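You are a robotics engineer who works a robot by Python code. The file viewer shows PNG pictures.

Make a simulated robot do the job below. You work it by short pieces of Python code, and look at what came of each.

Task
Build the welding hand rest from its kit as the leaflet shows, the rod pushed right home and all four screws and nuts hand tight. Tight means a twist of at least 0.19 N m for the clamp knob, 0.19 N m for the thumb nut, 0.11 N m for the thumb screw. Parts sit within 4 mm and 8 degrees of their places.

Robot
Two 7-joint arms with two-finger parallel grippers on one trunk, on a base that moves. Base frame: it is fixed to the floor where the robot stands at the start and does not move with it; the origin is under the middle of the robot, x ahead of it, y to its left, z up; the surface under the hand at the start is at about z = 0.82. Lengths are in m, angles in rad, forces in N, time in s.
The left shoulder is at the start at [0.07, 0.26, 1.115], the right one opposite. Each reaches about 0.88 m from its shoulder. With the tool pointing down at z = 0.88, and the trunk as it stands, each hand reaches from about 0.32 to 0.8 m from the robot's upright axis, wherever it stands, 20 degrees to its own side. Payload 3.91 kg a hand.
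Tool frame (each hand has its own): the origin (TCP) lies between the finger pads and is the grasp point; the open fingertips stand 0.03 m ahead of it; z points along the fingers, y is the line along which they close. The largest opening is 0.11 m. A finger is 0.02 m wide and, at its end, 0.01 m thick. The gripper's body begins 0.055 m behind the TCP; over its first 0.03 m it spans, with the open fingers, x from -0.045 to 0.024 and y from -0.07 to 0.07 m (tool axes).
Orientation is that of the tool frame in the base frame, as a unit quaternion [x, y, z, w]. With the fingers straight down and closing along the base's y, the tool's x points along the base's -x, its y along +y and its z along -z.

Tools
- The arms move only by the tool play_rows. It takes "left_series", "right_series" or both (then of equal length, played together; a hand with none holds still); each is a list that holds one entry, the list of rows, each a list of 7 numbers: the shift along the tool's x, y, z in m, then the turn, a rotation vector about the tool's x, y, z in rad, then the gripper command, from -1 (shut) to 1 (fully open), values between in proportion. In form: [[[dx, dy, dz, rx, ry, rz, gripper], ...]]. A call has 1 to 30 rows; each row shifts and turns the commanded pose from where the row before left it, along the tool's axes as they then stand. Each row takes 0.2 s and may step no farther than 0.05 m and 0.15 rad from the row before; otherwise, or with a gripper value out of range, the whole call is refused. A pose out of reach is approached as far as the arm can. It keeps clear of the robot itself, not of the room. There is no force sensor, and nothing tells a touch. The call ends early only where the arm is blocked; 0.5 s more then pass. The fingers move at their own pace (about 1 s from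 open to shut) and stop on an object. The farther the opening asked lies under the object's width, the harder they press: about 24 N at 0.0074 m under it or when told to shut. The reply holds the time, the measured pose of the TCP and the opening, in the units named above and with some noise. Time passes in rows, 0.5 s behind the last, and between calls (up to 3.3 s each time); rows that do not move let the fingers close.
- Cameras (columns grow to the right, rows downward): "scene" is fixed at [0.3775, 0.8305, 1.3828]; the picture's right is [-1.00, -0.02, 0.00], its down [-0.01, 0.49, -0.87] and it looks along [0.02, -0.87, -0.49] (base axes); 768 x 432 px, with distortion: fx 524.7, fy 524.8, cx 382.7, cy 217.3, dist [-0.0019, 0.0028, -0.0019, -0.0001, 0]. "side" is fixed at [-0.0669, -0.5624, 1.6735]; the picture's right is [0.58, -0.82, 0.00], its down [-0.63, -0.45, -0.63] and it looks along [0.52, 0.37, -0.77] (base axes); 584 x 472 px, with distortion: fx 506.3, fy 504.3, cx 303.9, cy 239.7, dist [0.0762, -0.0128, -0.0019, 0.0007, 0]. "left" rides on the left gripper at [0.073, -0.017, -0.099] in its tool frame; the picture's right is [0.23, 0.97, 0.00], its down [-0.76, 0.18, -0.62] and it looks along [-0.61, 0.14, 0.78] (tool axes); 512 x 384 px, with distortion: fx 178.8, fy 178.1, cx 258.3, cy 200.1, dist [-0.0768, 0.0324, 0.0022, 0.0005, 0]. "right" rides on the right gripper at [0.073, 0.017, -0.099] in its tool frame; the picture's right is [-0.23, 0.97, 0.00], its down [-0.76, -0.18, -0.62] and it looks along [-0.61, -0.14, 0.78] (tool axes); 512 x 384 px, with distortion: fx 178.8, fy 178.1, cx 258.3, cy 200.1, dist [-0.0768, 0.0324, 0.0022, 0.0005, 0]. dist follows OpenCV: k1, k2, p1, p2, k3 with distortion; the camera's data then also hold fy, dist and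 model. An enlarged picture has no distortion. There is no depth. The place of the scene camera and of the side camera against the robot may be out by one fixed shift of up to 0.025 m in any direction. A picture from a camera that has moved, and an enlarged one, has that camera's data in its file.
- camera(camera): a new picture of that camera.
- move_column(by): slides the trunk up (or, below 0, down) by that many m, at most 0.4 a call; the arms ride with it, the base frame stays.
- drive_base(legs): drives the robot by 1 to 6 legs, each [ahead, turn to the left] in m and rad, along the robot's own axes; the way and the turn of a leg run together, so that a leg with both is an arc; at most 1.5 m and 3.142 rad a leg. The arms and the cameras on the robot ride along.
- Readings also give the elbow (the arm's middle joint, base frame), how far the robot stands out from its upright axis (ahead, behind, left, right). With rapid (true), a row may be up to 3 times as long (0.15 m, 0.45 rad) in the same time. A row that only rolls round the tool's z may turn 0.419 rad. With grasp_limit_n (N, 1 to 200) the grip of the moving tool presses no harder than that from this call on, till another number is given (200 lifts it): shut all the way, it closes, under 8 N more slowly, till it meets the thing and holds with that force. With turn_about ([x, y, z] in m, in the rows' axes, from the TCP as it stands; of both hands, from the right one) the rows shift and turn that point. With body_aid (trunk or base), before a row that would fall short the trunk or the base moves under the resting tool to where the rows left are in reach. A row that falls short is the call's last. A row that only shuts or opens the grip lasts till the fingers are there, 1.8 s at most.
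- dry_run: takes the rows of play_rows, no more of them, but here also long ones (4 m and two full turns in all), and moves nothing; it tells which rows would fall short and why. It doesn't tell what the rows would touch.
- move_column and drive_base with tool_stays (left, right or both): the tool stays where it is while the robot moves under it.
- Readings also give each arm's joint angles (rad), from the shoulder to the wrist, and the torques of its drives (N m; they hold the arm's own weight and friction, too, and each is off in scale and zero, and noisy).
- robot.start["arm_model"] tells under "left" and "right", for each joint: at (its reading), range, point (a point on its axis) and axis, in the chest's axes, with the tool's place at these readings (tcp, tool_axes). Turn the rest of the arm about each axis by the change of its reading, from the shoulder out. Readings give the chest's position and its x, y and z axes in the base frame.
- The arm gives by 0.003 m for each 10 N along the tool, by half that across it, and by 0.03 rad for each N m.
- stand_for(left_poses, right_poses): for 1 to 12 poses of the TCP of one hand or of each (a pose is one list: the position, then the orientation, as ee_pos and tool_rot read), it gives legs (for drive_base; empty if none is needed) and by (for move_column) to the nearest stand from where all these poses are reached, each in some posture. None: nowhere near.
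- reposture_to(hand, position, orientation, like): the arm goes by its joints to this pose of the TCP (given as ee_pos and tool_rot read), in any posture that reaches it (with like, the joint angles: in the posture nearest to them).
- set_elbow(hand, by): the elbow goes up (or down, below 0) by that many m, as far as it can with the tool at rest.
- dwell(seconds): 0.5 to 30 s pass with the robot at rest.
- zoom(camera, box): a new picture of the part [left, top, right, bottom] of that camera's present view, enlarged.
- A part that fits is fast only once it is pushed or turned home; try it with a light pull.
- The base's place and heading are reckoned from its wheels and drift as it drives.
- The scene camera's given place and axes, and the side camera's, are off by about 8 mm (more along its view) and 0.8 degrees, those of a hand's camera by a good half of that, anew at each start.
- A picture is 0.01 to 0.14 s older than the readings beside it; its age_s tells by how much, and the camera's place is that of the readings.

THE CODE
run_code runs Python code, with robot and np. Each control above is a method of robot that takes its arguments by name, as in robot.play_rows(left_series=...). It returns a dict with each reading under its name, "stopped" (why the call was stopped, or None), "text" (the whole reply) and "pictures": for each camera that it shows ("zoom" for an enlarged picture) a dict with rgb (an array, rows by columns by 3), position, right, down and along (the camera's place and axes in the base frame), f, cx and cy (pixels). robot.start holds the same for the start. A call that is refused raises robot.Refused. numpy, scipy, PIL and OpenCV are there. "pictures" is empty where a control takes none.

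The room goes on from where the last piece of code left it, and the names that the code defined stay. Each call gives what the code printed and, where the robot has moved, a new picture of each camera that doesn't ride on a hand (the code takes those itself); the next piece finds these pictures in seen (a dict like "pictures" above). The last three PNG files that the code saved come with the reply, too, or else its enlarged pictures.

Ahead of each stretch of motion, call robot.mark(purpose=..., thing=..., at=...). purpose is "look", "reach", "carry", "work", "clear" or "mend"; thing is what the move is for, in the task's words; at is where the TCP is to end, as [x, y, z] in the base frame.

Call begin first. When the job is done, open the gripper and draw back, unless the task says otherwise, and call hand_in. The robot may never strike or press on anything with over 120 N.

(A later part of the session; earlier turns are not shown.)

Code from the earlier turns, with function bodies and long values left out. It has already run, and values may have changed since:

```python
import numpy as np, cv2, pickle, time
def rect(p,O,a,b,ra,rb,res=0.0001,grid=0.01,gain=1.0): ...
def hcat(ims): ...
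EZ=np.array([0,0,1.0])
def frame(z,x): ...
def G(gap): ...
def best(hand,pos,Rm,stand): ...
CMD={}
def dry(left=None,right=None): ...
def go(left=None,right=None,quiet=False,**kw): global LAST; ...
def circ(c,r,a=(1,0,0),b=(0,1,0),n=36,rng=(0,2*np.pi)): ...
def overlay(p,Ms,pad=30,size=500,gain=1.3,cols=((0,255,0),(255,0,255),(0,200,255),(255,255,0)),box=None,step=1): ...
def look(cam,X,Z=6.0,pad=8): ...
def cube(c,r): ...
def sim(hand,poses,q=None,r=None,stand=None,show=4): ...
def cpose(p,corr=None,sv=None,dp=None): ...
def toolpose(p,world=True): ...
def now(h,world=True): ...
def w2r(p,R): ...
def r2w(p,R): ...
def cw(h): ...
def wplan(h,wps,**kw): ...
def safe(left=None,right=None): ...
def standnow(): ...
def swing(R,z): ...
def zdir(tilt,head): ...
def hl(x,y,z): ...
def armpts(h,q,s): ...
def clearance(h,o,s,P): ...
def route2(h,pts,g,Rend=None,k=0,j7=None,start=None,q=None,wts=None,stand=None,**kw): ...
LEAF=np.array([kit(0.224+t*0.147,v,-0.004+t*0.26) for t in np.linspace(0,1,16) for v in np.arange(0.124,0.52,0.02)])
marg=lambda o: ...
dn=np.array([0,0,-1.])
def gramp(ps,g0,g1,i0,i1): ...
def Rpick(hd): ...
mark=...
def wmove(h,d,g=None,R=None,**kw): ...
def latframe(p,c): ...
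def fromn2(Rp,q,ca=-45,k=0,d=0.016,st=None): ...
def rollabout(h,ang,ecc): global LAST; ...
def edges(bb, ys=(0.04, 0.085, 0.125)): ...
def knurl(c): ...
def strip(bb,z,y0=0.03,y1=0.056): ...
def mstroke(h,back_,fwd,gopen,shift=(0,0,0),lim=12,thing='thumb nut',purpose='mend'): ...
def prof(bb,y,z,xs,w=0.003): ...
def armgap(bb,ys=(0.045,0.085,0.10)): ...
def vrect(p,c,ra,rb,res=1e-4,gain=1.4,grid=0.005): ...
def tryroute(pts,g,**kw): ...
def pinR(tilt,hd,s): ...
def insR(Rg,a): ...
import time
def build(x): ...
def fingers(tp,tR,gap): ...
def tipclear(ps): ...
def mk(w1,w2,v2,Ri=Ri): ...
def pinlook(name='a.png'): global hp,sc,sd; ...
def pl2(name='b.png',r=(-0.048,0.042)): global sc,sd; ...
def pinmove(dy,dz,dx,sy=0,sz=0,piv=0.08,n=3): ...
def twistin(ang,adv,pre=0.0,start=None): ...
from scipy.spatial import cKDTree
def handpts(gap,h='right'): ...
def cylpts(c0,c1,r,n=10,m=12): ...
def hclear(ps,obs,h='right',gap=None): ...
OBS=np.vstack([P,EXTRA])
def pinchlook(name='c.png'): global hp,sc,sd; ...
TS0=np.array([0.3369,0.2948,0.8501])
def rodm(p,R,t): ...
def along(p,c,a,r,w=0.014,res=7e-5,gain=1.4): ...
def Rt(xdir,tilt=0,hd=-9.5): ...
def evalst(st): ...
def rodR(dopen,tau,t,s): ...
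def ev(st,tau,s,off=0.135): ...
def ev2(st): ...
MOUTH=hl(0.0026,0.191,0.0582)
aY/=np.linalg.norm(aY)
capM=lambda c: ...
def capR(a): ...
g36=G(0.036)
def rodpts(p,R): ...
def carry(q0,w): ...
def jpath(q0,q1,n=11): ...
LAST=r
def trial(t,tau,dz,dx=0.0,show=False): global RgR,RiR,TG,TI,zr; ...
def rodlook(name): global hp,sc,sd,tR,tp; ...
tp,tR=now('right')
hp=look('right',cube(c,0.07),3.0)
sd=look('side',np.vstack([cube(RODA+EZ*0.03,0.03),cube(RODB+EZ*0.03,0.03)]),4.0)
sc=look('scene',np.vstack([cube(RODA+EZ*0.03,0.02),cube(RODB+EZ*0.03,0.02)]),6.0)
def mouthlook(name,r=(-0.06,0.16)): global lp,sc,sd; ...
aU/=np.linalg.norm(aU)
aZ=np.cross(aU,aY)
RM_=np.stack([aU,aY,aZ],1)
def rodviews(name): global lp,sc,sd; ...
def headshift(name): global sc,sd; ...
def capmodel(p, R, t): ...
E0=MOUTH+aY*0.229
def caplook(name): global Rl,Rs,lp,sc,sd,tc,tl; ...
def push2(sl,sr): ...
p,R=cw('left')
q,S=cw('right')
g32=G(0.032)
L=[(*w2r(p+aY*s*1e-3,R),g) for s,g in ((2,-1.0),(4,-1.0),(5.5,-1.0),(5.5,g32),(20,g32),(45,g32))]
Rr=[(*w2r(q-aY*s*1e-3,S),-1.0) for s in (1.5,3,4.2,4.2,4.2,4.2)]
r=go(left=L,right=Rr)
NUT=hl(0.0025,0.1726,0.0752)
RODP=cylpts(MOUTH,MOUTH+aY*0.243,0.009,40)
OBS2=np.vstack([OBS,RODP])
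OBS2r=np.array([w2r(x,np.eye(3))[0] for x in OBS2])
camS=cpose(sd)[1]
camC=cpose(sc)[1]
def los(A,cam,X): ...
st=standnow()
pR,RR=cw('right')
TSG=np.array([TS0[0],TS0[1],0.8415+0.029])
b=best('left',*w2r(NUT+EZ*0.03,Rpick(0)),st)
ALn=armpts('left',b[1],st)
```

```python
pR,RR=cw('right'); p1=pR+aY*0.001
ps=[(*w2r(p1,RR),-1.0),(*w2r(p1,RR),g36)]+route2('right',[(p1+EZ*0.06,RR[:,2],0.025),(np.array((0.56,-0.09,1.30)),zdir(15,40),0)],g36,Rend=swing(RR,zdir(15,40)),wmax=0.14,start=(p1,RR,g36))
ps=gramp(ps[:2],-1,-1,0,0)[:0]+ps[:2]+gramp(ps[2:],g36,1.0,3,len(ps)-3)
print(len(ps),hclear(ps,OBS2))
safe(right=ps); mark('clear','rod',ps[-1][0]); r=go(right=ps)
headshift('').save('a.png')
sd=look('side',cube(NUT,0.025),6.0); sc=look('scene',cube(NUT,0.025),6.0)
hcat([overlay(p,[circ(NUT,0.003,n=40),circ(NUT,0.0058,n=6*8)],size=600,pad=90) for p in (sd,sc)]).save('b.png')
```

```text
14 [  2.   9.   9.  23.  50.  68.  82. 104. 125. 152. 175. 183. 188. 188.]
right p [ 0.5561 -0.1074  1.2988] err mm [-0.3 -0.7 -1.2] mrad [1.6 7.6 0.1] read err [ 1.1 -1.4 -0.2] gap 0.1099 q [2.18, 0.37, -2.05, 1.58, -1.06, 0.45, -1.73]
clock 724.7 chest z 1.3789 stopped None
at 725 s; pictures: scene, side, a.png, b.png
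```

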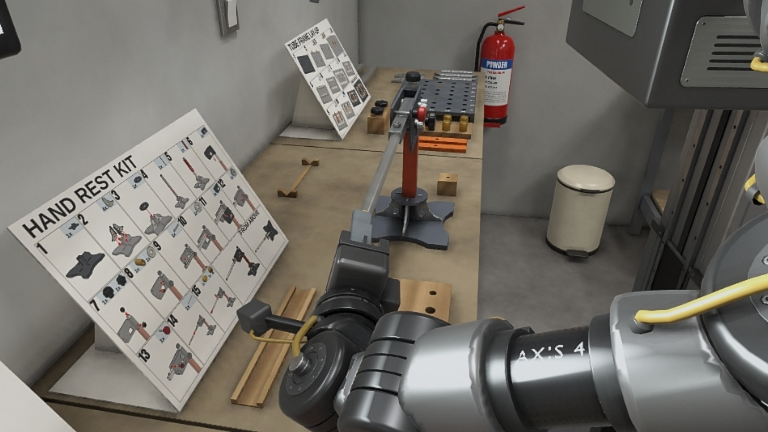

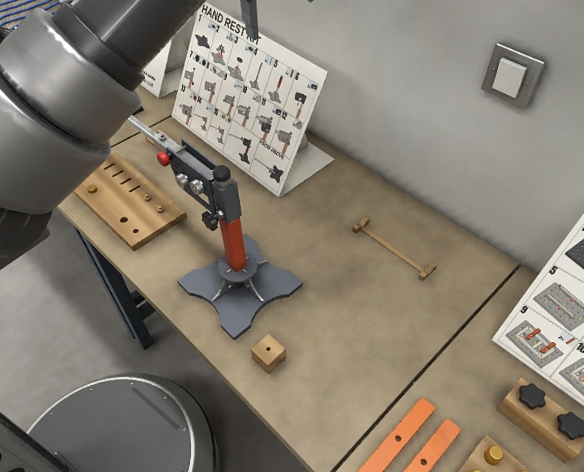

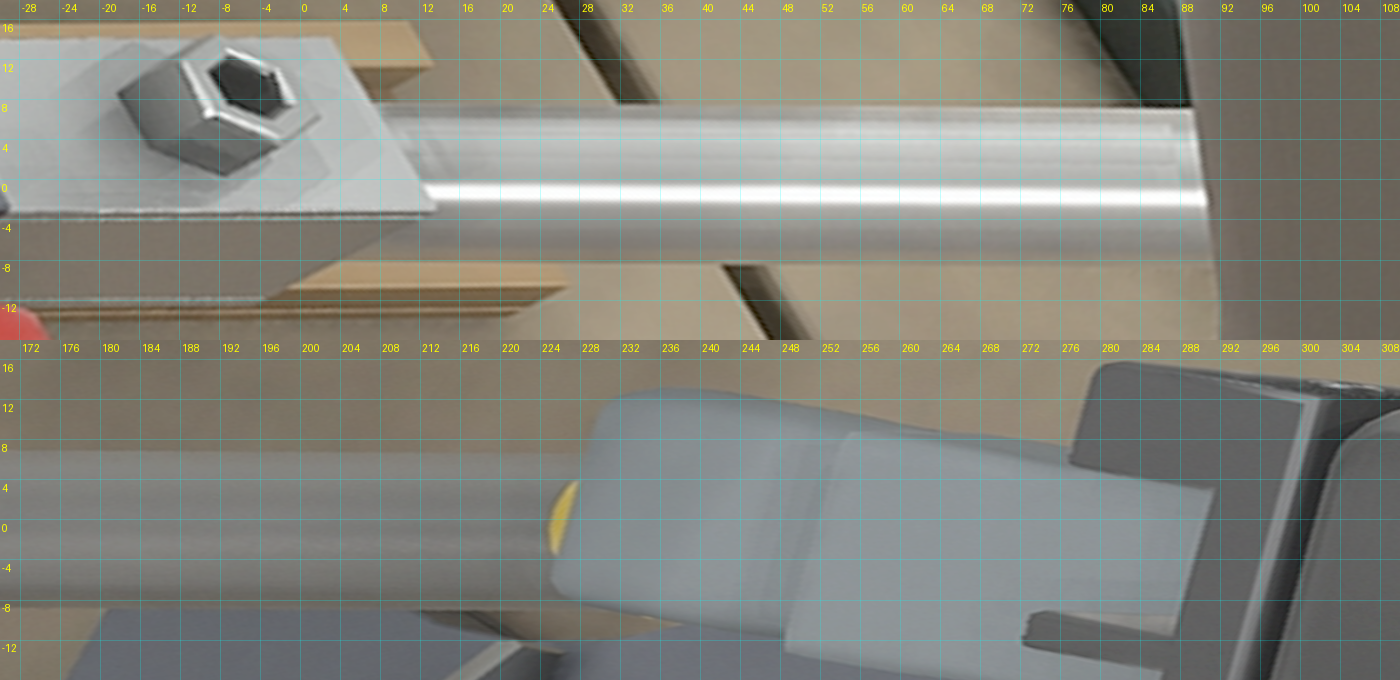

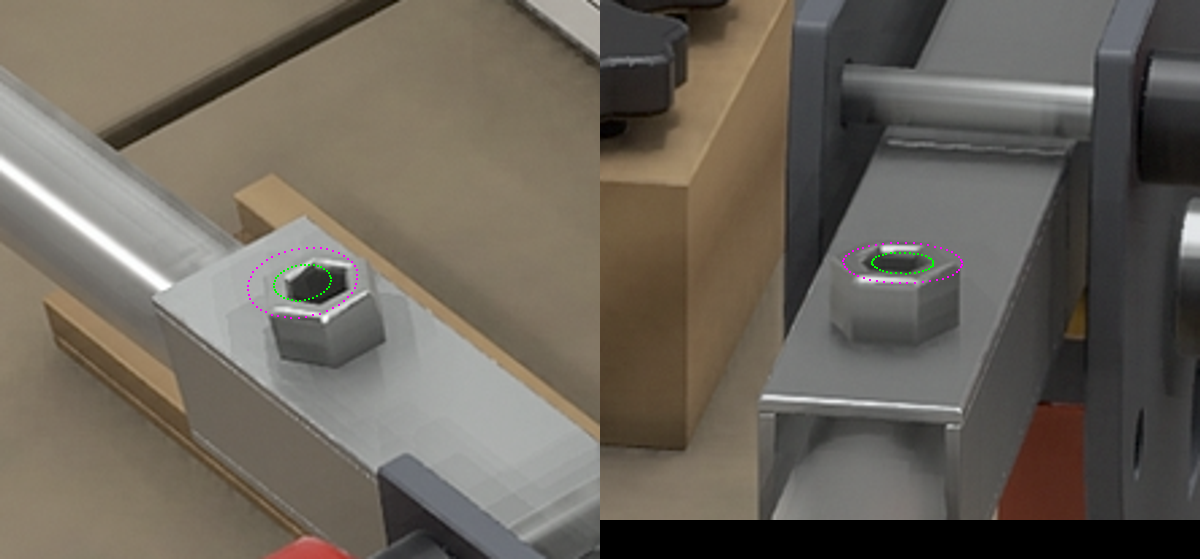

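```python
caplook('c.png')
```

```text
cap top rel E0 (u,axis,z) [-1.0553 47.9421  0.0767] dir [-0.0048 -1.     -0.0009]
[ 0.083 -0.001  0.997] [ 59. 164.  -5.]
[ 0.94  -0.     0.342] [-116.  521.  318.]
[0.871 0.    0.491] [-324. -937.  575.]
at 725 s; pictures: c.png
```

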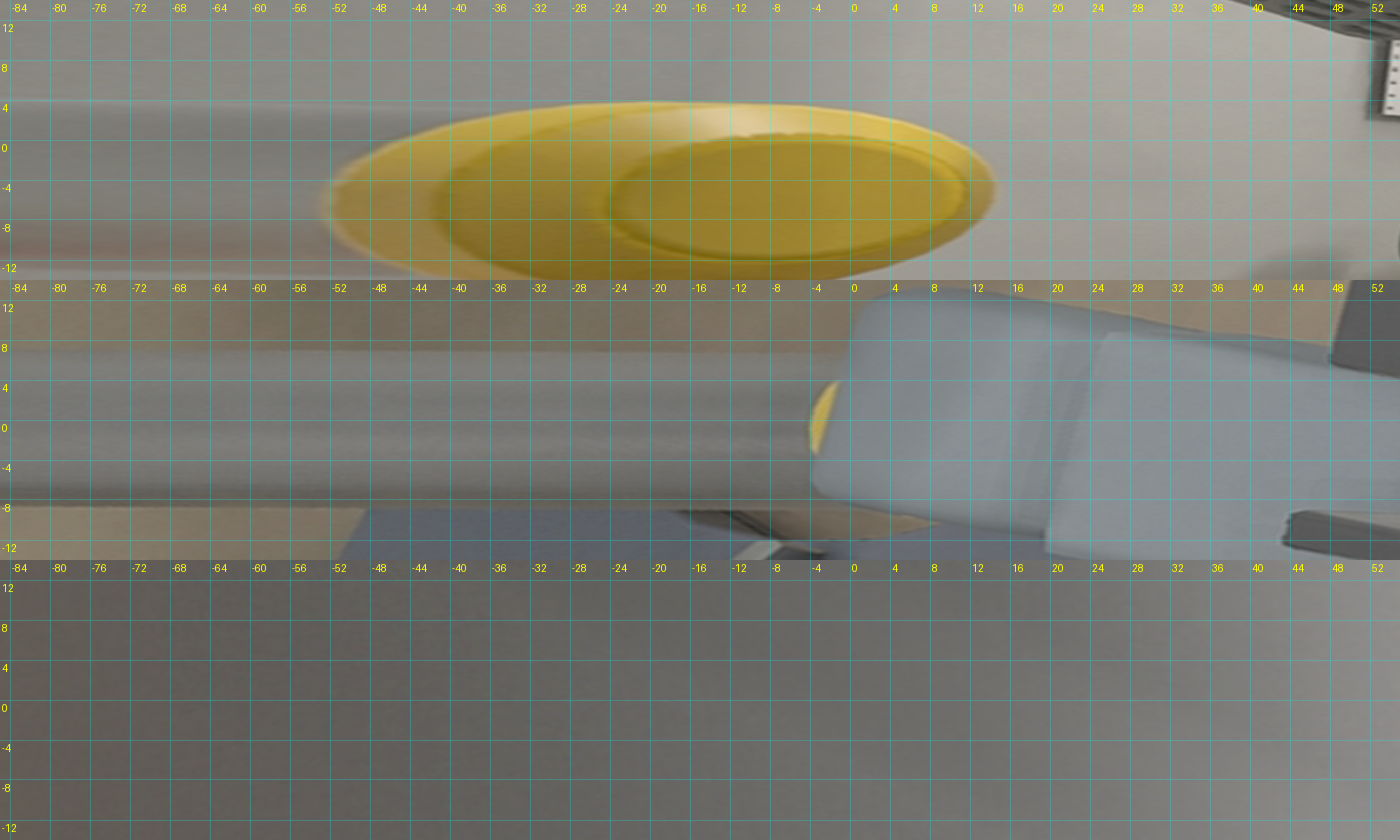

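```python
sd=look('side',cube(NUT,0.025),6.0); sc=look('scene',cube(NUT,0.025),6.0); rp=look('right',cube(NUT,0.025),6.0)
hcat([rect(p,NUT,aU,aY,(-0.012,0.012),(-0.014,0.014),res=4e-5,grid=0.002,gain=1.4) for p in (sd,sc)]).save('a.png')
for p in (sd,sc): print(np.round(RM_.T@(cpose(p)[1]-NUT),3))
```

```text
[-0.324 -0.689  0.558]
[-0.116  0.769  0.302]
at 725 s; pictures: a.png
```

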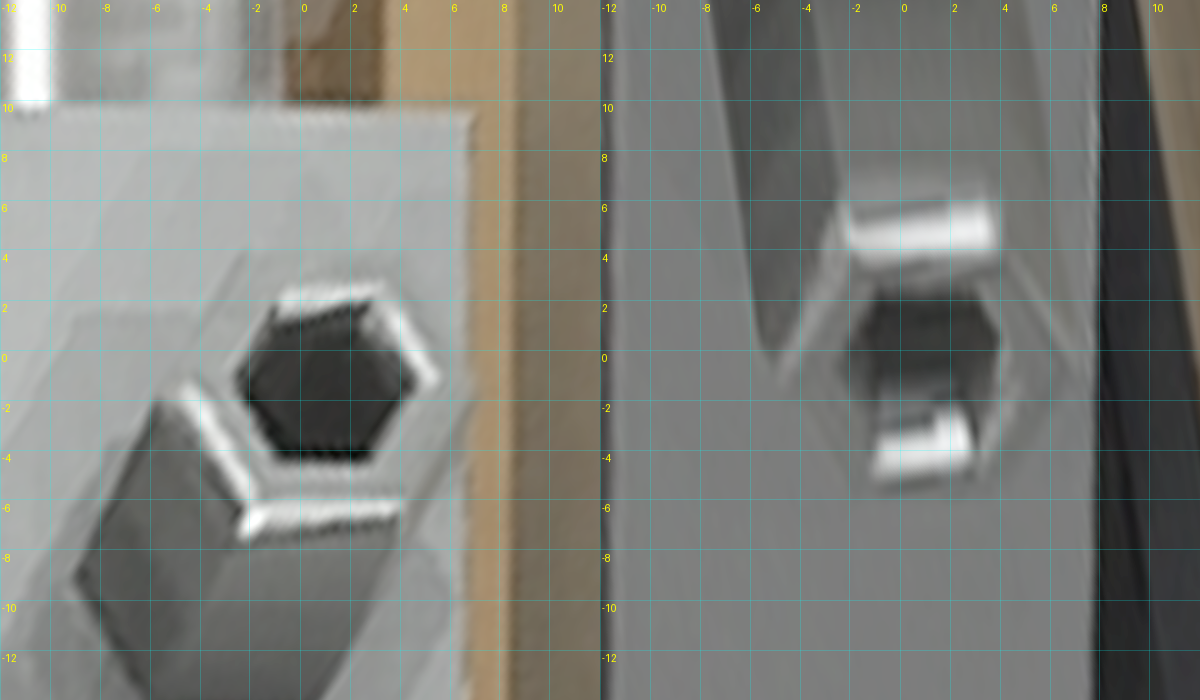

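```python
NUT=NUT+aU*0.0011-aY*0.00094-aZ*0.0002
RgS=pinR(10,-35,1); zs=RgS[:,2]; TSt=np.array([TS0[0],TS0[1],0.8435]); TGs=TSt-zs*0.029
pL,RL=cw('left'); tl,Rl=now('left'); eL=tl-pL; print(eL)
hov=TGs+EZ*0.022-eL; g34=G(0.034)
for w1,w2 in [((0.37,0.385,1.02),(0.325,0.335,0.925)),((0.36,0.39,1.0),(0.325,0.34,0.92))]:
    ps=route2('left',[(np.array(w1),zdir(60,-88),0.04),(np.array(w2),zdir(17,-50),0.025),(hov,zs,0)],g34,Rend=RgS,wts=[0.4,0.5,0.1],wmax=0.14)
    o=sim('left',ps,show=0); A=np.vstack([armpts('left',q,st) for q in o[:,:7]])
    print(len(ps),o[:,7].max().round(1),np.round(o[-1,:7],2),clearance('left',o,st,OBS2r),(A[A[:,1]>0.5][:,2]-A[A[:,1]>0.5][:,3]).min().round(3),dry(left=ps)[:40])
```

```text
[-0.0056 -0.0016  0.0035]
15 0.0 [ 1.03  0.72 -1.76  2.06 -1.08 -0.72 -0.98] [106. 111. 114. 116. 118. 114. 103.  94.  84.  62.  42.  28.  24.  31.  35.] 1.011 every row is in reach
15 0.0 [ 1.03  0.72 -1.76  2.06 -1.08 -0.72 -0.98] [107. 112. 115. 118. 123. 122. 112. 103.  89.  68.  49.  34.  26.  32.  35.] 1.009 every row is in reach
at 725 s; pictures: scene, side
```

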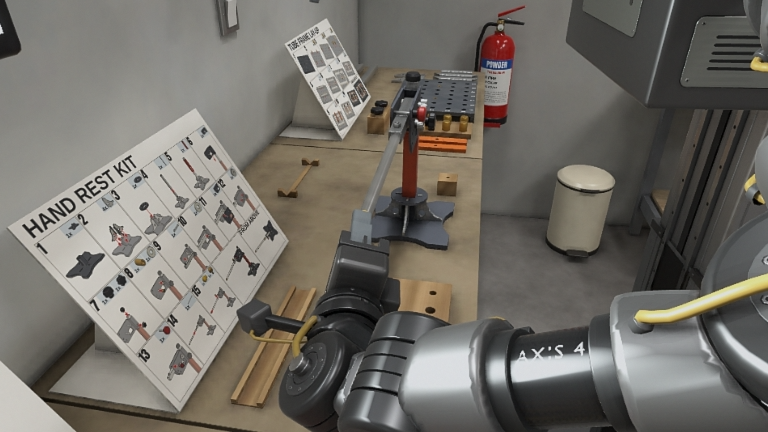

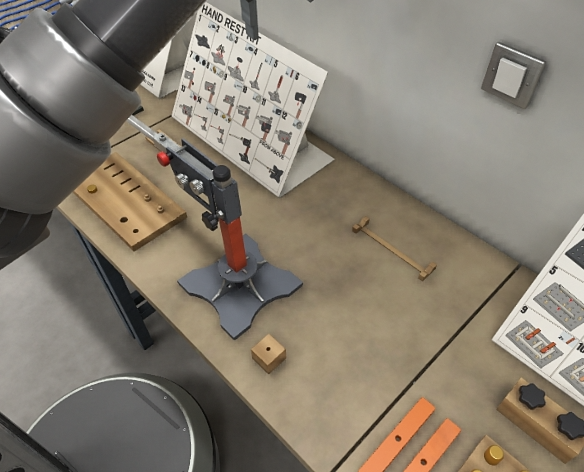

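```python
RgS=pinR(11,-35,1); zs=RgS[:,2]; TGs=TSt-zs*0.029; hov=TGs+EZ*0.022-eL
ps=route2('left',[(np.array((0.36,0.39,1.0)),zdir(60,-85),0.04),(np.array((0.322,0.338,0.92)),zdir(19,-42),0.025),(hov,zs,0)],g34,Rend=RgS,wts=[0.4,0.5,0.1],wmax=0.14)
o=sim('left',ps,show=0); print(clearance('left',o,st,OBS2r),hclear(ps,OBS2,'left'))
safe(left=ps); mark('reach','thumb screw',ps[-1][0]); r=go(left=ps)
tsM=lambda c:np.vstack([circ(c,0.0098,n=70),circ(c-EZ*0.0105,0.0098,n=70)])
def tslook(name,c=TS0):
    global hp,sc,sd,tp,tR
    hp=look('left',cube(c,0.03),5.0); sc=look('scene',cube(c+EZ*0.008,0.03),6.0); sd=look('side',cube(c+EZ*0.008,0.03),6.0)
    tp,tR=toolpose(hp); F=fingers(tp,tR,LAST['left_finger_gap'])
    hcat([overlay(p,[F,tsM(c)],size=600) for p in (hp,sc,sd)]).save(name); print(tR.T@(c-tp)*1000,(tp+tR[:,2]*0.029-TSt)*1000)
tslook('c.png')
```

```text
[107. 112. 115. 118. 123. 123. 114. 106.  91.  69.  50.  37.  27.  32.  35.] [ 28.  32.  39.  56.  78.  97. 107. 101.  82.  60.  45.  37.  23.  30.  35.]
left p [0.3351 0.2872 0.8938] err mm [-6.3  0.5  3.4] mrad [ 2.1 -4.2  0.6] read err [-4.9  0.4  2.4] gap 0.0336 q [0.97, 0.74, -1.69, 2.09, -1.11, -0.76, -0.98]
clock 728.8 chest z 1.3787 stopped None
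[-1.3565  1.4248 44.3053] [-0.5497  2.0444 21.8853]
at 729 s; pictures: scene, side, c.png
```

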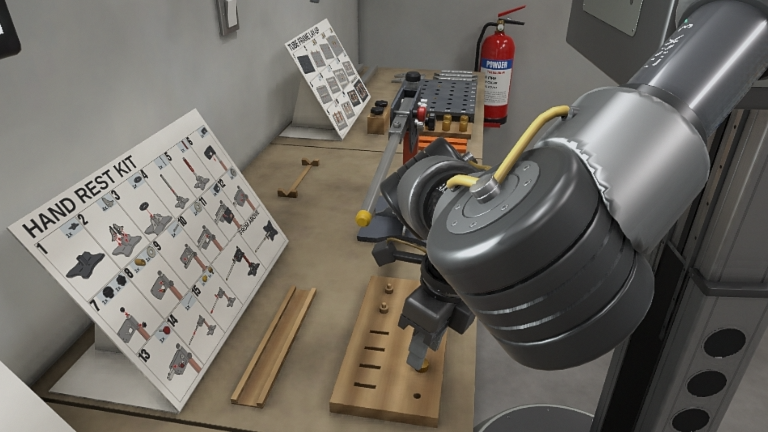

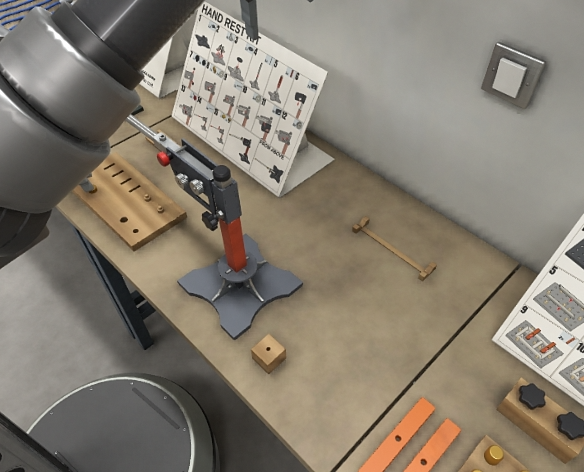

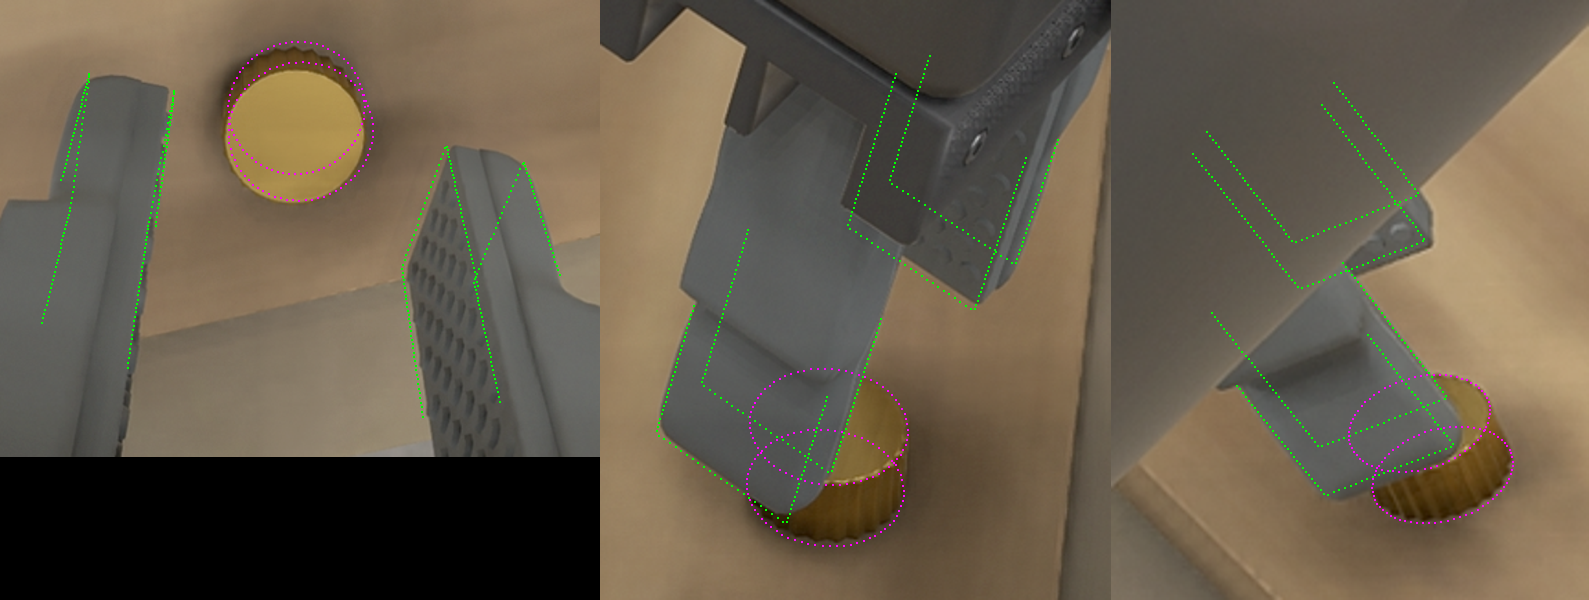

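```python
p,R=cw('left')
ps=wplan('left',[(p+np.array([0.0004,-0.001,-0.0226]),R,g34,0)],vmax=0.009)
safe(left=ps); mark('reach','thumb screw',ps[-1][0]); r=go(left=ps); tslook('a.png')
```

```text
left p [0.3348 0.2873 0.8717] err mm [-6.9  1.6  3.8] mrad [ 4.4 -4.2  2.5] read err [-5.9  1.1  4. ] gap 0.0336 q [0.92, 0.74, -1.69, 2.03, -1.03, -0.78, -1.08]
clock 730.0 chest z 1.3787 stopped None
[ 3.1714  1.2861 22.6032] [-0.7899  2.168  -0.278 ]
at 730 s; pictures: scene, side, a.png
```

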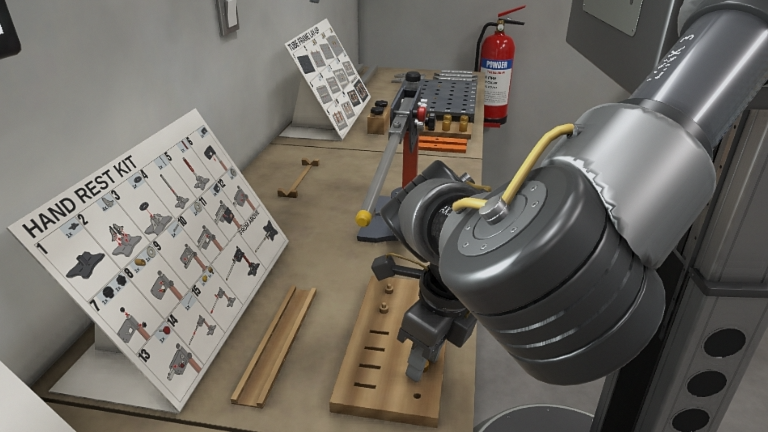

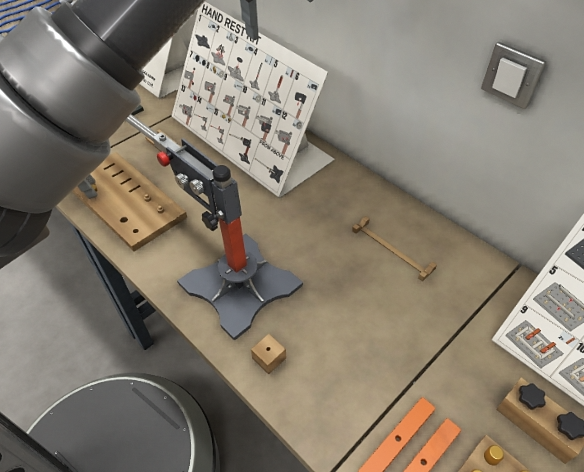

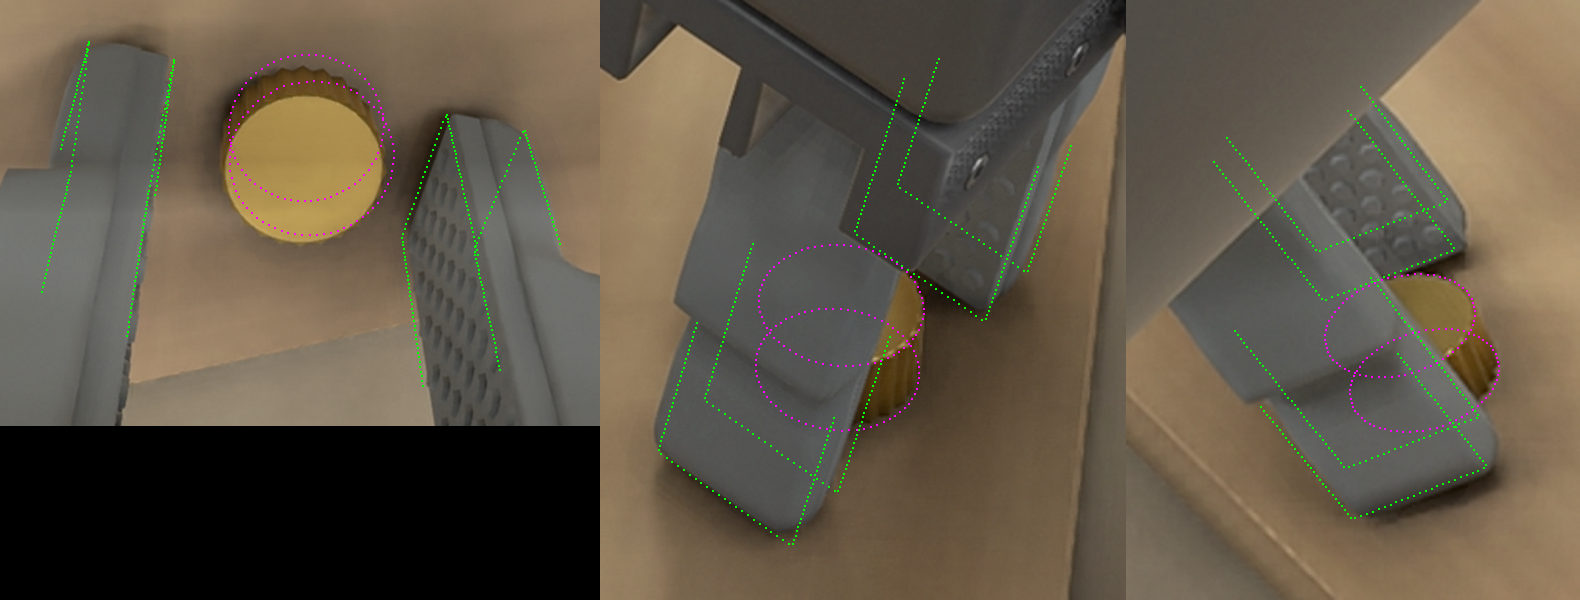

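```python
p,R=cw('left')
mark('reach','thumb screw',CMD['left'][0]); r=go(left=[(*w2r(p,R),G(0.025)),(*w2r(p,R),-1.0)],grasp_limit_n=14)
if 0.016<r['left_finger_gap']<0.021:
    ps=wmove('left',EZ*0.03,g=-1.0,vmax=0.012); print(clearance('left',sim('left',ps,show=0),st,OBS2r)); safe(left=ps); mark('carry','thumb screw',ps[-1][0]); r=go(left=ps)
tp,tR=now('left'); sdir=np.array([-np.sin(np.radians(11)),0,np.cos(np.radians(11))]); ST=np.array([0.0018,0,0.0226]); c=tp+tR@ST
hp=look('left',cube(c-EZ*0.01,0.025),6.0); sc=look('scene',cube(c-EZ*0.01,0.03),6.0); sd=look('side',cube(c-EZ*0.01,0.03),6.0)
hcat([overlay(p,[tsM(c),circ(c-EZ*0.022,0.003,n=30)],size=600,pad=90) for p in (hp,sc,sd)]).save('c.png')
```

```text
left p [0.336  0.2853 0.8709] err mm [-5.8 -0.4  3.1] mrad [ 2.7 -4.5  2.4] read err [-6.8  0.8  3.2] gap 0.0186 q [0.92, 0.74, -1.69, 2.03, -1.03, -0.78, -1.08]
clock 731.2 chest z 1.3787 stopped None
[36. 38. 32. 28.]
left p [0.336  0.2871 0.9009] err mm [-5.8  1.4  3.1] mrad [ 4.4 -3.5  1.6] read err [-4.9  0.5  4.4] gap 0.0186 q [1.01, 0.74, -1.71, 2.12, -1.14, -0.75, -0.94]
clock 732.4 chest z 1.3768 stopped None
at 732 s; pictures: scene, side, c.png
```

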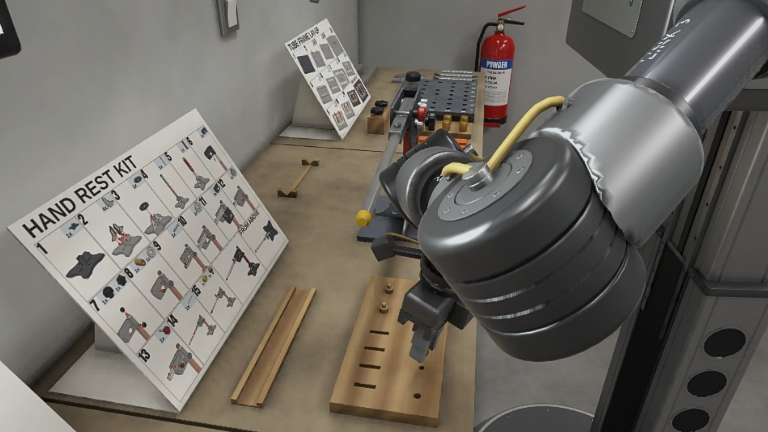

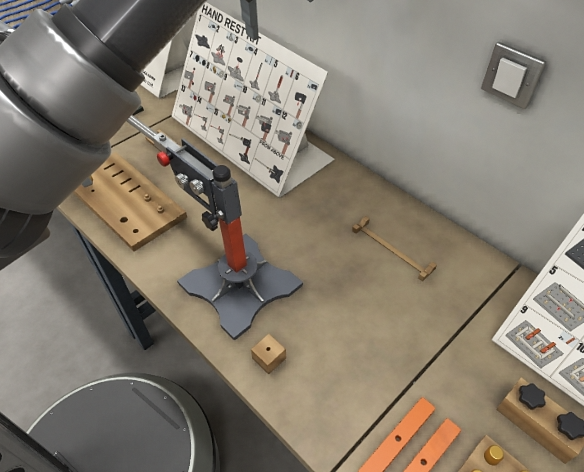

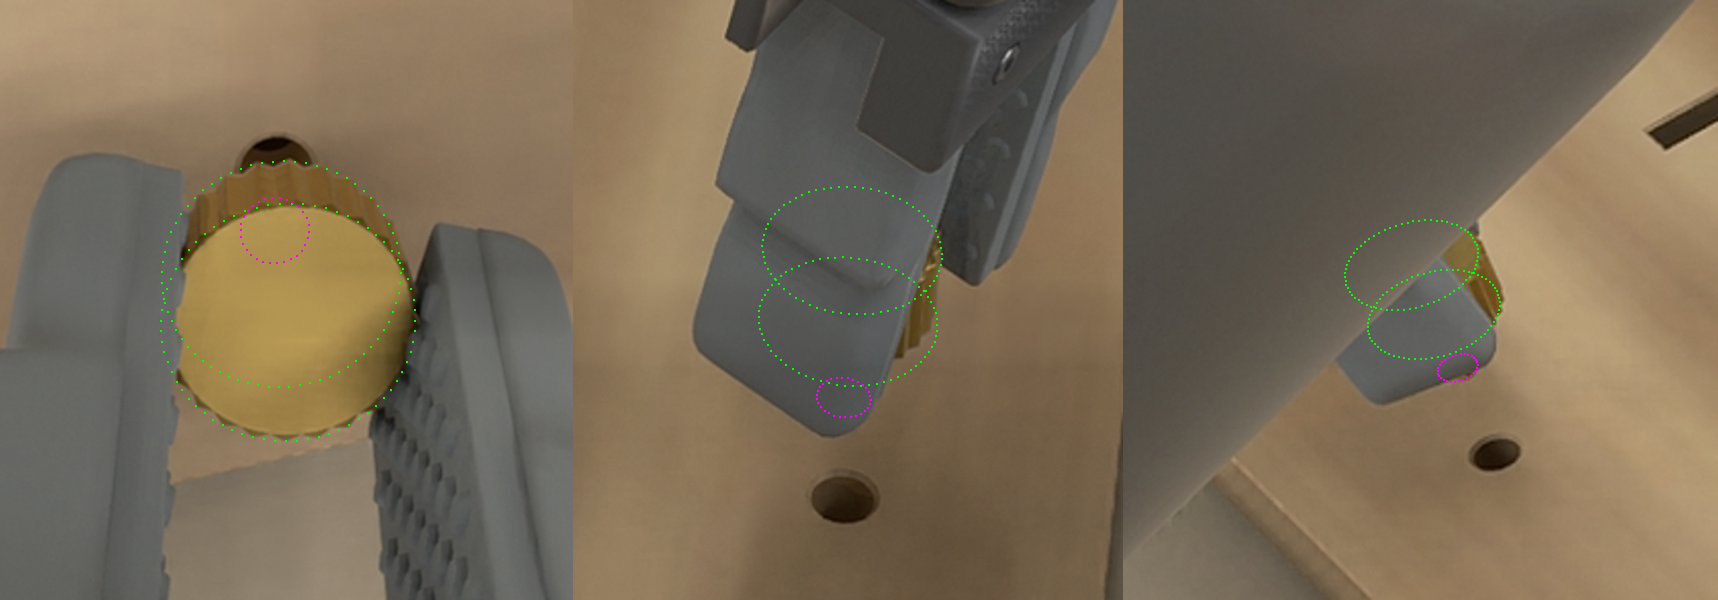

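```python
pL,RL=cw('left'); eL=tp-pL
nZ=aZ-aY*0.0; nZ=(aZ+aY*0.008); nZ/=np.linalg.norm(nZ)     # the arm has sagged a little more under the rod
Kt=frame(sdir,np.array([1.,0,0])).T
RiS=frame(-nZ,-aY)@Kt
SL=0.0225  # top of head to tip (assumed)
TIs=NUT+nZ*(0.012+SL)-RiS@ST-eL
ARr=armpts('right',np.array(LAST['right_joint angles']),st); T2=cKDTree(OBS2)
rng=np.random.default_rng(5); out=[]; t0=time.time()
for it in range(400):
    if rng.random()<0.6:
        w1=np.array([rng.uniform(0.27,0.32),rng.uniform(0.12,0.25),rng.uniform(0.95,1.05)]); w2=np.array([rng.uniform(0.27,0.33),rng.uniform(0.07,0.16),rng.uniform(1.13,1.17)])
        z1=zdir(rng.uniform(0,15),rng.uniform(-180,0)); z2=zdir(rng.uniform(0,20),rng.uniform(-180,-60)); kind=0
    else:
        w1=np.array([rng.uniform(0.33,0.4),rng.uniform(0.39,0.44),rng.uniform(0.95,1.05)]); w2=np.array([rng.uniform(0.38,0.44),rng.uniform(0.36,0.43),rng.uniform(1.14,1.18)])
        z1=zdir(rng.uniform(0,15),rng.uniform(-120,0)); z2=zdir(rng.uniform(0,15),rng.uniform(-120,0)); kind=1
    wt=rng.dirichlet([2,2,2])
    ps=route2('left',[(w1,z1,0.04),(w2,z2,0.03),(TIs+EZ*0.02+aY*0.01,RiS[:,2],0.01),(TIs,RiS[:,2],0)],-1.0,Rend=RiS,wts=list(wt)+[0.001],wmax=0.13,vmax=0.04)
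    hc=hclear([(p+eL,R,g) for p,R,g in ps],OBS2,'left',0.0186)[:-3].min()
    if hc<20: continue
    o=sim('left',ps,show=0)
    if o[:,7].max()>1: continue
    c=clearance('left',o,st,OBS2r).min()
    if c>=22: out.append((len(ps),kind,hc,c,marg(o),o[:,3].max(),w1,w2,ps,o))
    if time.time()-t0>100: break
out.sort(key=lambda x:x[0]); print(it,len(out))
for x in out[:8]: print(np.round(x[:6],2),np.round(x[6],3),np.round(x[7],3),np.round(x[9][-1,:7],2),dry(left=x[8][:30])[:80])
```

```text
399 0
at 732 s; pictures: none, as the robot has not moved
```

```python
def chk(ws,wts,show=True):
    ps=route2('left',[(np.array(a),b,c) for a,b,c in ws]+[(TIs+EZ*0.02+aY*0.01,RiS[:,2],0.01),(TIs,RiS[:,2],0)],-1.0,Rend=RiS,wts=list(wts)+[0.001],wmax=0.13,vmax=0.04)
    o=sim('left',ps,show=0)
    if show:
        print(len(ps),'hand',hclear([(p+eL,R,g) for p,R,g in ps],OBS2,'left',0.0186),'\n arm',clearance('left',o,st,OBS2r),'\n err',o[:,7].max().round(1),'q4',o[:,3].max().round(2),np.round(o[-1,:7],2),round(marg(o),2),dry(left=ps[:30])[:120])
    return ps,o
_=chk([((0.36,0.41,0.99),zdir(8,-60),0.05),((0.41,0.40,1.165),zdir(8,-90),0.04)],(0.4,0.4,0.2))
_=chk([((0.29,0.18,0.99),zdir(5,-100),0.05),((0.285,0.12,1.15),zdir(8,-130),0.03)],(0.6,0.3,0.1))
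```

```text
20 hand [ 17.   4.  12.  23.  44.  71. 102.  98.  97.  75.  59.  55.  55.  55.  54.  54.  53.  47.  33.  27.] 
 arm [ 19.   4.   7.  28.  50.  74. 103. 136. 156. 148. 136. 133. 132. 131. 130. 130. 129. 124. 110. 103.] 
 err 0.0 q4 2.23 [ 1.67  0.1  -1.56  1.93 -1.32  0.07 -1.42] 0.01 every row is in reach
16 hand [21. 11.  2.  6. 10. 18. 26. 32. 58. 79. 75. 50. 44. 46. 33. 27.] 
 arm [ 22.  15.   6.   2.   7.  17.  17.  31.  57.  87. 110. 116. 122. 123. 110. 103.] 
 err 0.0 q4 2.37 [ 1.63  0.1  -1.51  1.92 -1.38  0.05 -1.43] 0.0 every row is in reach
at 732 s; pictures: scene, side
```

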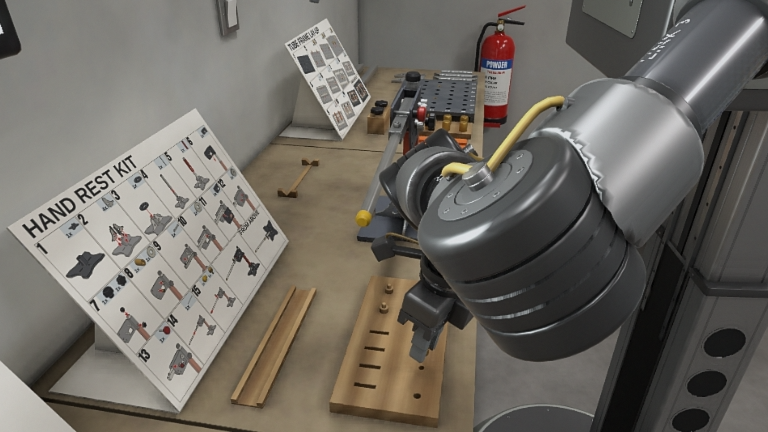

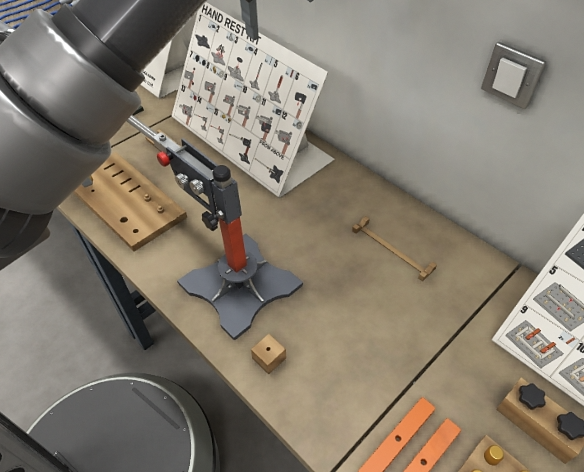

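```python
a=robot.camera(camera='scene')['pictures']['scene']['rgb']; b=robot.camera(camera='side')['pictures']['side']['rgb']; c=robot.camera(camera='left')['pictures']['left']['rgb']
from PIL import Image
W=Image.new('RGB',(768+584,432+472))
W.paste(Image.fromarray(a),(0,0)); W.paste(Image.fromarray(b),(768,0)); W.paste(Image.fromarray(c),(0,472)); W.save('v.png')
print(cw('left'), NUT, E0, aY)
```

```text
(array([0.3384, 0.2986, 0.8979]), array([[ 0.8041, -0.5736,  0.1563],
       [-0.563 , -0.8192, -0.1094],
       [ 0.1908, -0.    , -0.9816]])) [0.3723 0.0341 1.1007] [0.4126 0.2789 1.0769] [ 0.1668  0.9856 -0.0293]
at 732 s; pictures: v.png
```

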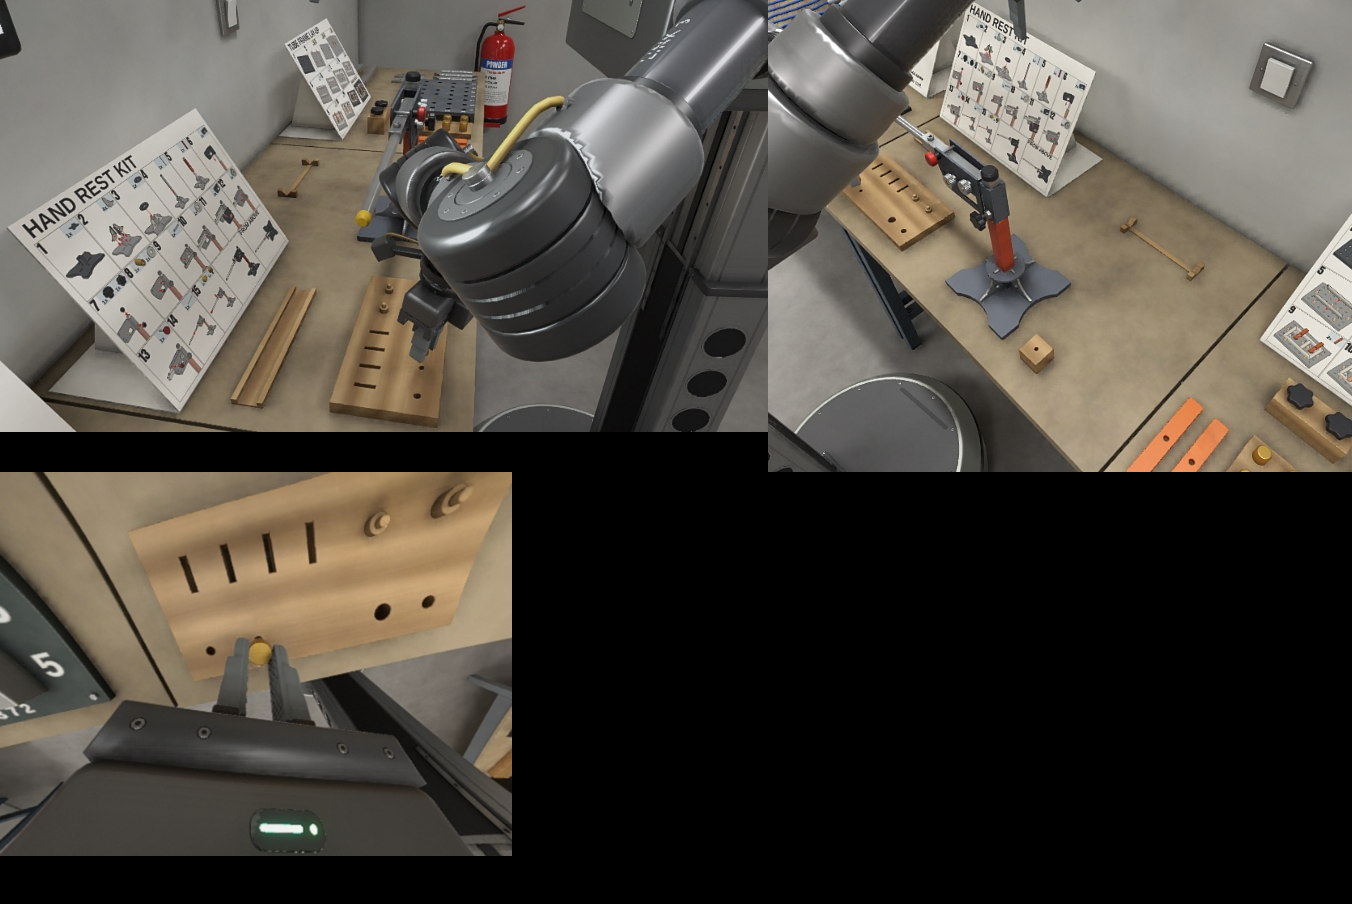

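```python
for ws,wts in [
 ([((0.335,0.385,0.915),zdir(10,-45),0.04),((0.385,0.425,1.05),zdir(8,-65),0.05),((0.41,0.39,1.175),zdir(8,-90),0.04)],[0.3,0.4,0.4,1]),
 ([((0.33,0.39,0.92),zdir(10,-45),0.05),((0.40,0.41,1.175),zdir(8,-85),0.05)],[0.3,0.8,1]),
 ([((0.325,0.40,0.915),zdir(10,-40),0.05),((0.39,0.42,1.18),zdir(8,-80),0.05)],[0.1,0.8,1]),
 ]:
    try: ps,o=chk(ws,wts)
    except Exception as e: print('ERR',e)
```

```text
21 hand [ 22.  23.  35.  42.  45.  63.  90. 103.  95.  95.  80.  65.  61.  60.  58.  57.  56.  54.  47.  33.  27.] 
 arm [ 24.  26.  38.  45.  54.  74.  97. 122. 141. 160. 154. 143. 139. 138. 136. 134. 132. 130. 124. 110. 103.] 
 err 0.0 q4 2.23 [ 1.68  0.1  -1.58  1.93 -1.31  0.07 -1.42] 0.01 every row is in reach
21 hand [ 22.  23.  36.  42.  40.  59.  90.  99. 105. 103.  80.  65.  61.  60.  58.  57.  56.  54.  46.  33.  27.] 
 arm [ 24.  25.  37.  43.  47.  65.  93. 125. 155. 167. 154. 143. 139. 138. 136. 134. 132. 130. 124. 110. 103.] 
 err 0.0 q4 2.28 [ 1.69  0.1  -1.58  1.93 -1.3   0.08 -1.42] 0.01 every row is in reach
21 hand [ 23.  28.  45.  56.  53.  66.  94. 111. 116. 116.  93.  72.  66.  63.  61.  59.  57.  55.  47.  33.  27.] 
 arm [ 25.  29.  49.  58.  60.  74.  99. 129. 162. 178. 164. 150. 142. 141. 139. 136. 133. 130. 125. 111. 103.] 
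 err 0.0 q4 2.31 [ 1.7   0.1  -1.6   1.93 -1.29  0.08 -1.42] 0.01 every row is in reach
at 732 s; pictures: scene, side
```

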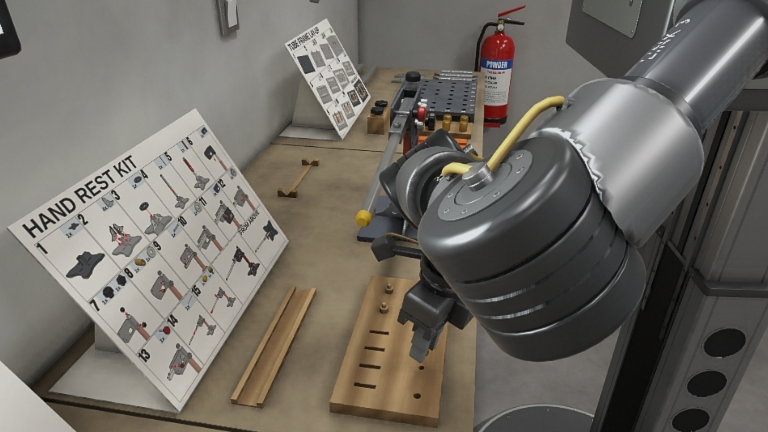

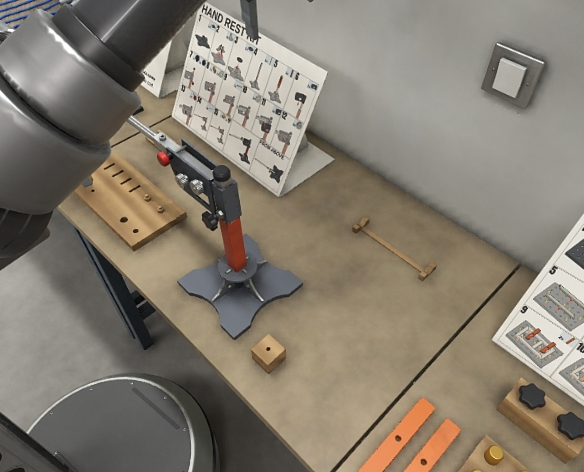

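```python
np.set_printoptions(linewidth=200,suppress=True)
print(np.round(o[:,:8],2))
print([j['range'] for j in robot.start['arm_model']['left']['joints']] if isinstance(robot.start['arm_model']['left'],dict) and 'joints' in robot.start['arm_model']['left'] else robot.start['arm_model']['left'].keys())
print(np.round([r2w(p,R)[0] for p,R,g in ps],3))
```

```text
[[ 1.01  0.78 -1.7   2.1  -1.1  -0.72 -1.    0.  ]
 [ 1.    0.87 -1.69  2.13 -1.06 -0.69 -1.1   0.  ]
 [ 1.01  0.99 -1.68  2.15 -1.02 -0.63 -1.23  0.  ]
 [ 1.08  1.07 -1.66  2.2  -1.08 -0.54 -1.29  0.  ]
 [ 1.19  1.09 -1.64  2.25 -1.18 -0.43 -1.28  0.  ]
 [ 1.29  1.1  -1.6   2.28 -1.28 -0.31 -1.28  0.  ]
 [ 1.4   1.11 -1.56  2.3  -1.36 -0.18 -1.31  0.  ]
 [ 1.5   1.11 -1.53  2.3  -1.43 -0.05 -1.35  0.  ]
 [ 1.65  1.1  -1.57  2.28 -1.46  0.08 -1.42  0.  ]
 [ 1.79  1.05 -1.62  2.27 -1.46  0.19 -1.46  0.  ]
 [ 1.79  0.95 -1.61  2.29 -1.44  0.2  -1.41  0.  ]
 [ 1.78  0.85 -1.6   2.31 -1.41  0.19 -1.35  0.  ]
 [ 1.77  0.74 -1.59  2.3  -1.38  0.17 -1.31  0.  ]
 [ 1.76  0.63 -1.58  2.28 -1.36  0.16 -1.28  0.  ]
 [ 1.75  0.52 -1.57  2.24 -1.35  0.14 -1.27  0.  ]
 [ 1.74  0.41 -1.57  2.19 -1.34  0.13 -1.29  0.  ]
 [ 1.74  0.31 -1.57  2.12 -1.32  0.12 -1.32  0.  ]
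 [ 1.73  0.21 -1.57  2.04 -1.31  0.12 -1.36  0.  ]
 [ 1.73  0.14 -1.57  1.97 -1.3   0.12 -1.4   0.  ]
 [ 1.71  0.11 -1.59  1.94 -1.29  0.09 -1.42  0.  ]
 [ 1.7   0.1  -1.6   1.93 -1.29  0.08 -1.42  0.  ]]
dict_keys(['at', 'range', 'point', 'axis', 'slides', 'tcp', 'tool_axes'])
[[0.337 0.31  0.9  ]
 [0.333 0.338 0.905]
 [0.329 0.376 0.915]
 [0.333 0.4   0.946]
 [0.342 0.405 0.984]
 [0.351 0.408 1.023]
 [0.361 0.411 1.061]
 [0.37  0.414 1.1  ]
 [0.38  0.417 1.139]
 [0.388 0.401 1.172]
 [0.389 0.362 1.179]
 [0.388 0.322 1.178]
 [0.387 0.282 1.178]
 [0.386 0.243 1.177]
 [0.385 0.203 1.176]
 [0.384 0.163 1.175]
 [0.383 0.123 1.175]
 [0.382 0.085 1.174]
 [0.381 0.056 1.173]
 [0.38  0.044 1.16 ]
 [0.379 0.041 1.154]]
at 732 s; pictures: none, as the robot has not moved
```

```python
rg=np.array(robot.start['arm_model']['left']['range']); print(rg.T)
print(np.round(np.minimum(o[:,:7]-rg[:,0],rg[:,1]-o[:,:7]).min(0),2))
print(st, eL)
```

```text
[[-1.1519 -0.4014 -2.5656  0.0349 -1.4661 -2.0071 -3.002 ]
 [ 2.9671  2.5656  2.5656  2.5133  1.4661  2.0071  3.002 ]]
[1.17 0.5  0.87 0.21 0.01 1.29 1.55]
[-0.0347  0.0791 -0.053   0.266 ] [-0.0058  0.0013  0.0031]
at 732 s; pictures: none, as the robot has not moved
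```

```python
res=[]
for t2,h2 in [(8,-80),(12,-30),(12,0),(12,-130),(12,180),(10,90),(16,-45)]:
    ws=[((0.325,0.40,0.915),zdir(10,-40),0.05),((0.39,0.41,1.18),zdir(t2,h2),0.05)]
    ps,o=chk(ws,[0.1,0.8,1],show=False)
    print(t2,h2,len(ps),np.round(np.minimum(o[:,:7]-rg[:,0],rg[:,1]-o[:,:7]).min(0),2),hclear([(p+eL,R,g) for p,R,g in ps],OBS2,'left',0.0186)[3:].min(),np.round(o[-1,:7],2))
```

```text
8 -80 21 [1.18 0.5  0.87 0.2  0.01 1.29 1.58] 27.0 [ 1.69  0.1  -1.59  1.93 -1.3   0.08 -1.42]
12 -30 21 [1.18 0.5  0.87 0.11 0.01 1.29 1.58] 27.0 [ 1.68  0.1  -1.58  1.93 -1.31  0.07 -1.42]
12 0 21 [1.08 0.5  0.82 0.08 0.01 1.29 1.59] 27.0 [ 1.73  0.1  -1.65  1.94 -1.23  0.1  -1.41]
12 -130 21 [1.16 0.5  0.87 0.27 0.01 1.29 1.48] 27.0 [ 1.71  0.1  -1.62  1.93 -1.26  0.09 -1.41]
12 180 21 [1.04 0.49 0.68 0.28 0.01 1.29 1.53] 27.0 [ 1.78  0.09 -1.71  1.94 -1.16  0.11 -1.39]
10 90 21 [0.97 0.49 0.61 0.19 0.01 1.29 1.61] 27.0 [ 1.8   0.09 -1.74  1.94 -1.12  0.12 -1.39]
16 -45 21 [1.3  0.5  0.87 0.11 0.01 1.29 1.57] 27.0 [ 1.63  0.09 -1.5   1.92 -1.39  0.05 -1.44]
at 732 s; pictures: none, as the robot has not moved
```

```python
pw,Rw=cw('left'); c=pw+eL+Rw@ST
sc=look('scene',cube(c-EZ*0.008,0.025),6.0); sd=look('side',cube(c-EZ*0.008,0.025),6.0); hp=look('left',cube(c,0.03),5.0)
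tp,tR=toolpose(hp); c=tp+tR@ST; s=tR@sdir
M=np.vstack([circ(c,0.0098,n=50),circ(c+s*0.0105,0.0098,n=50),circ(c+s*SL,0.003,n=20)])
hcat([overlay(p,[M],size=500) for p in (hp,sc,sd)]).save('v.png')
```

```text
at 732 s; pictures: v.png
```

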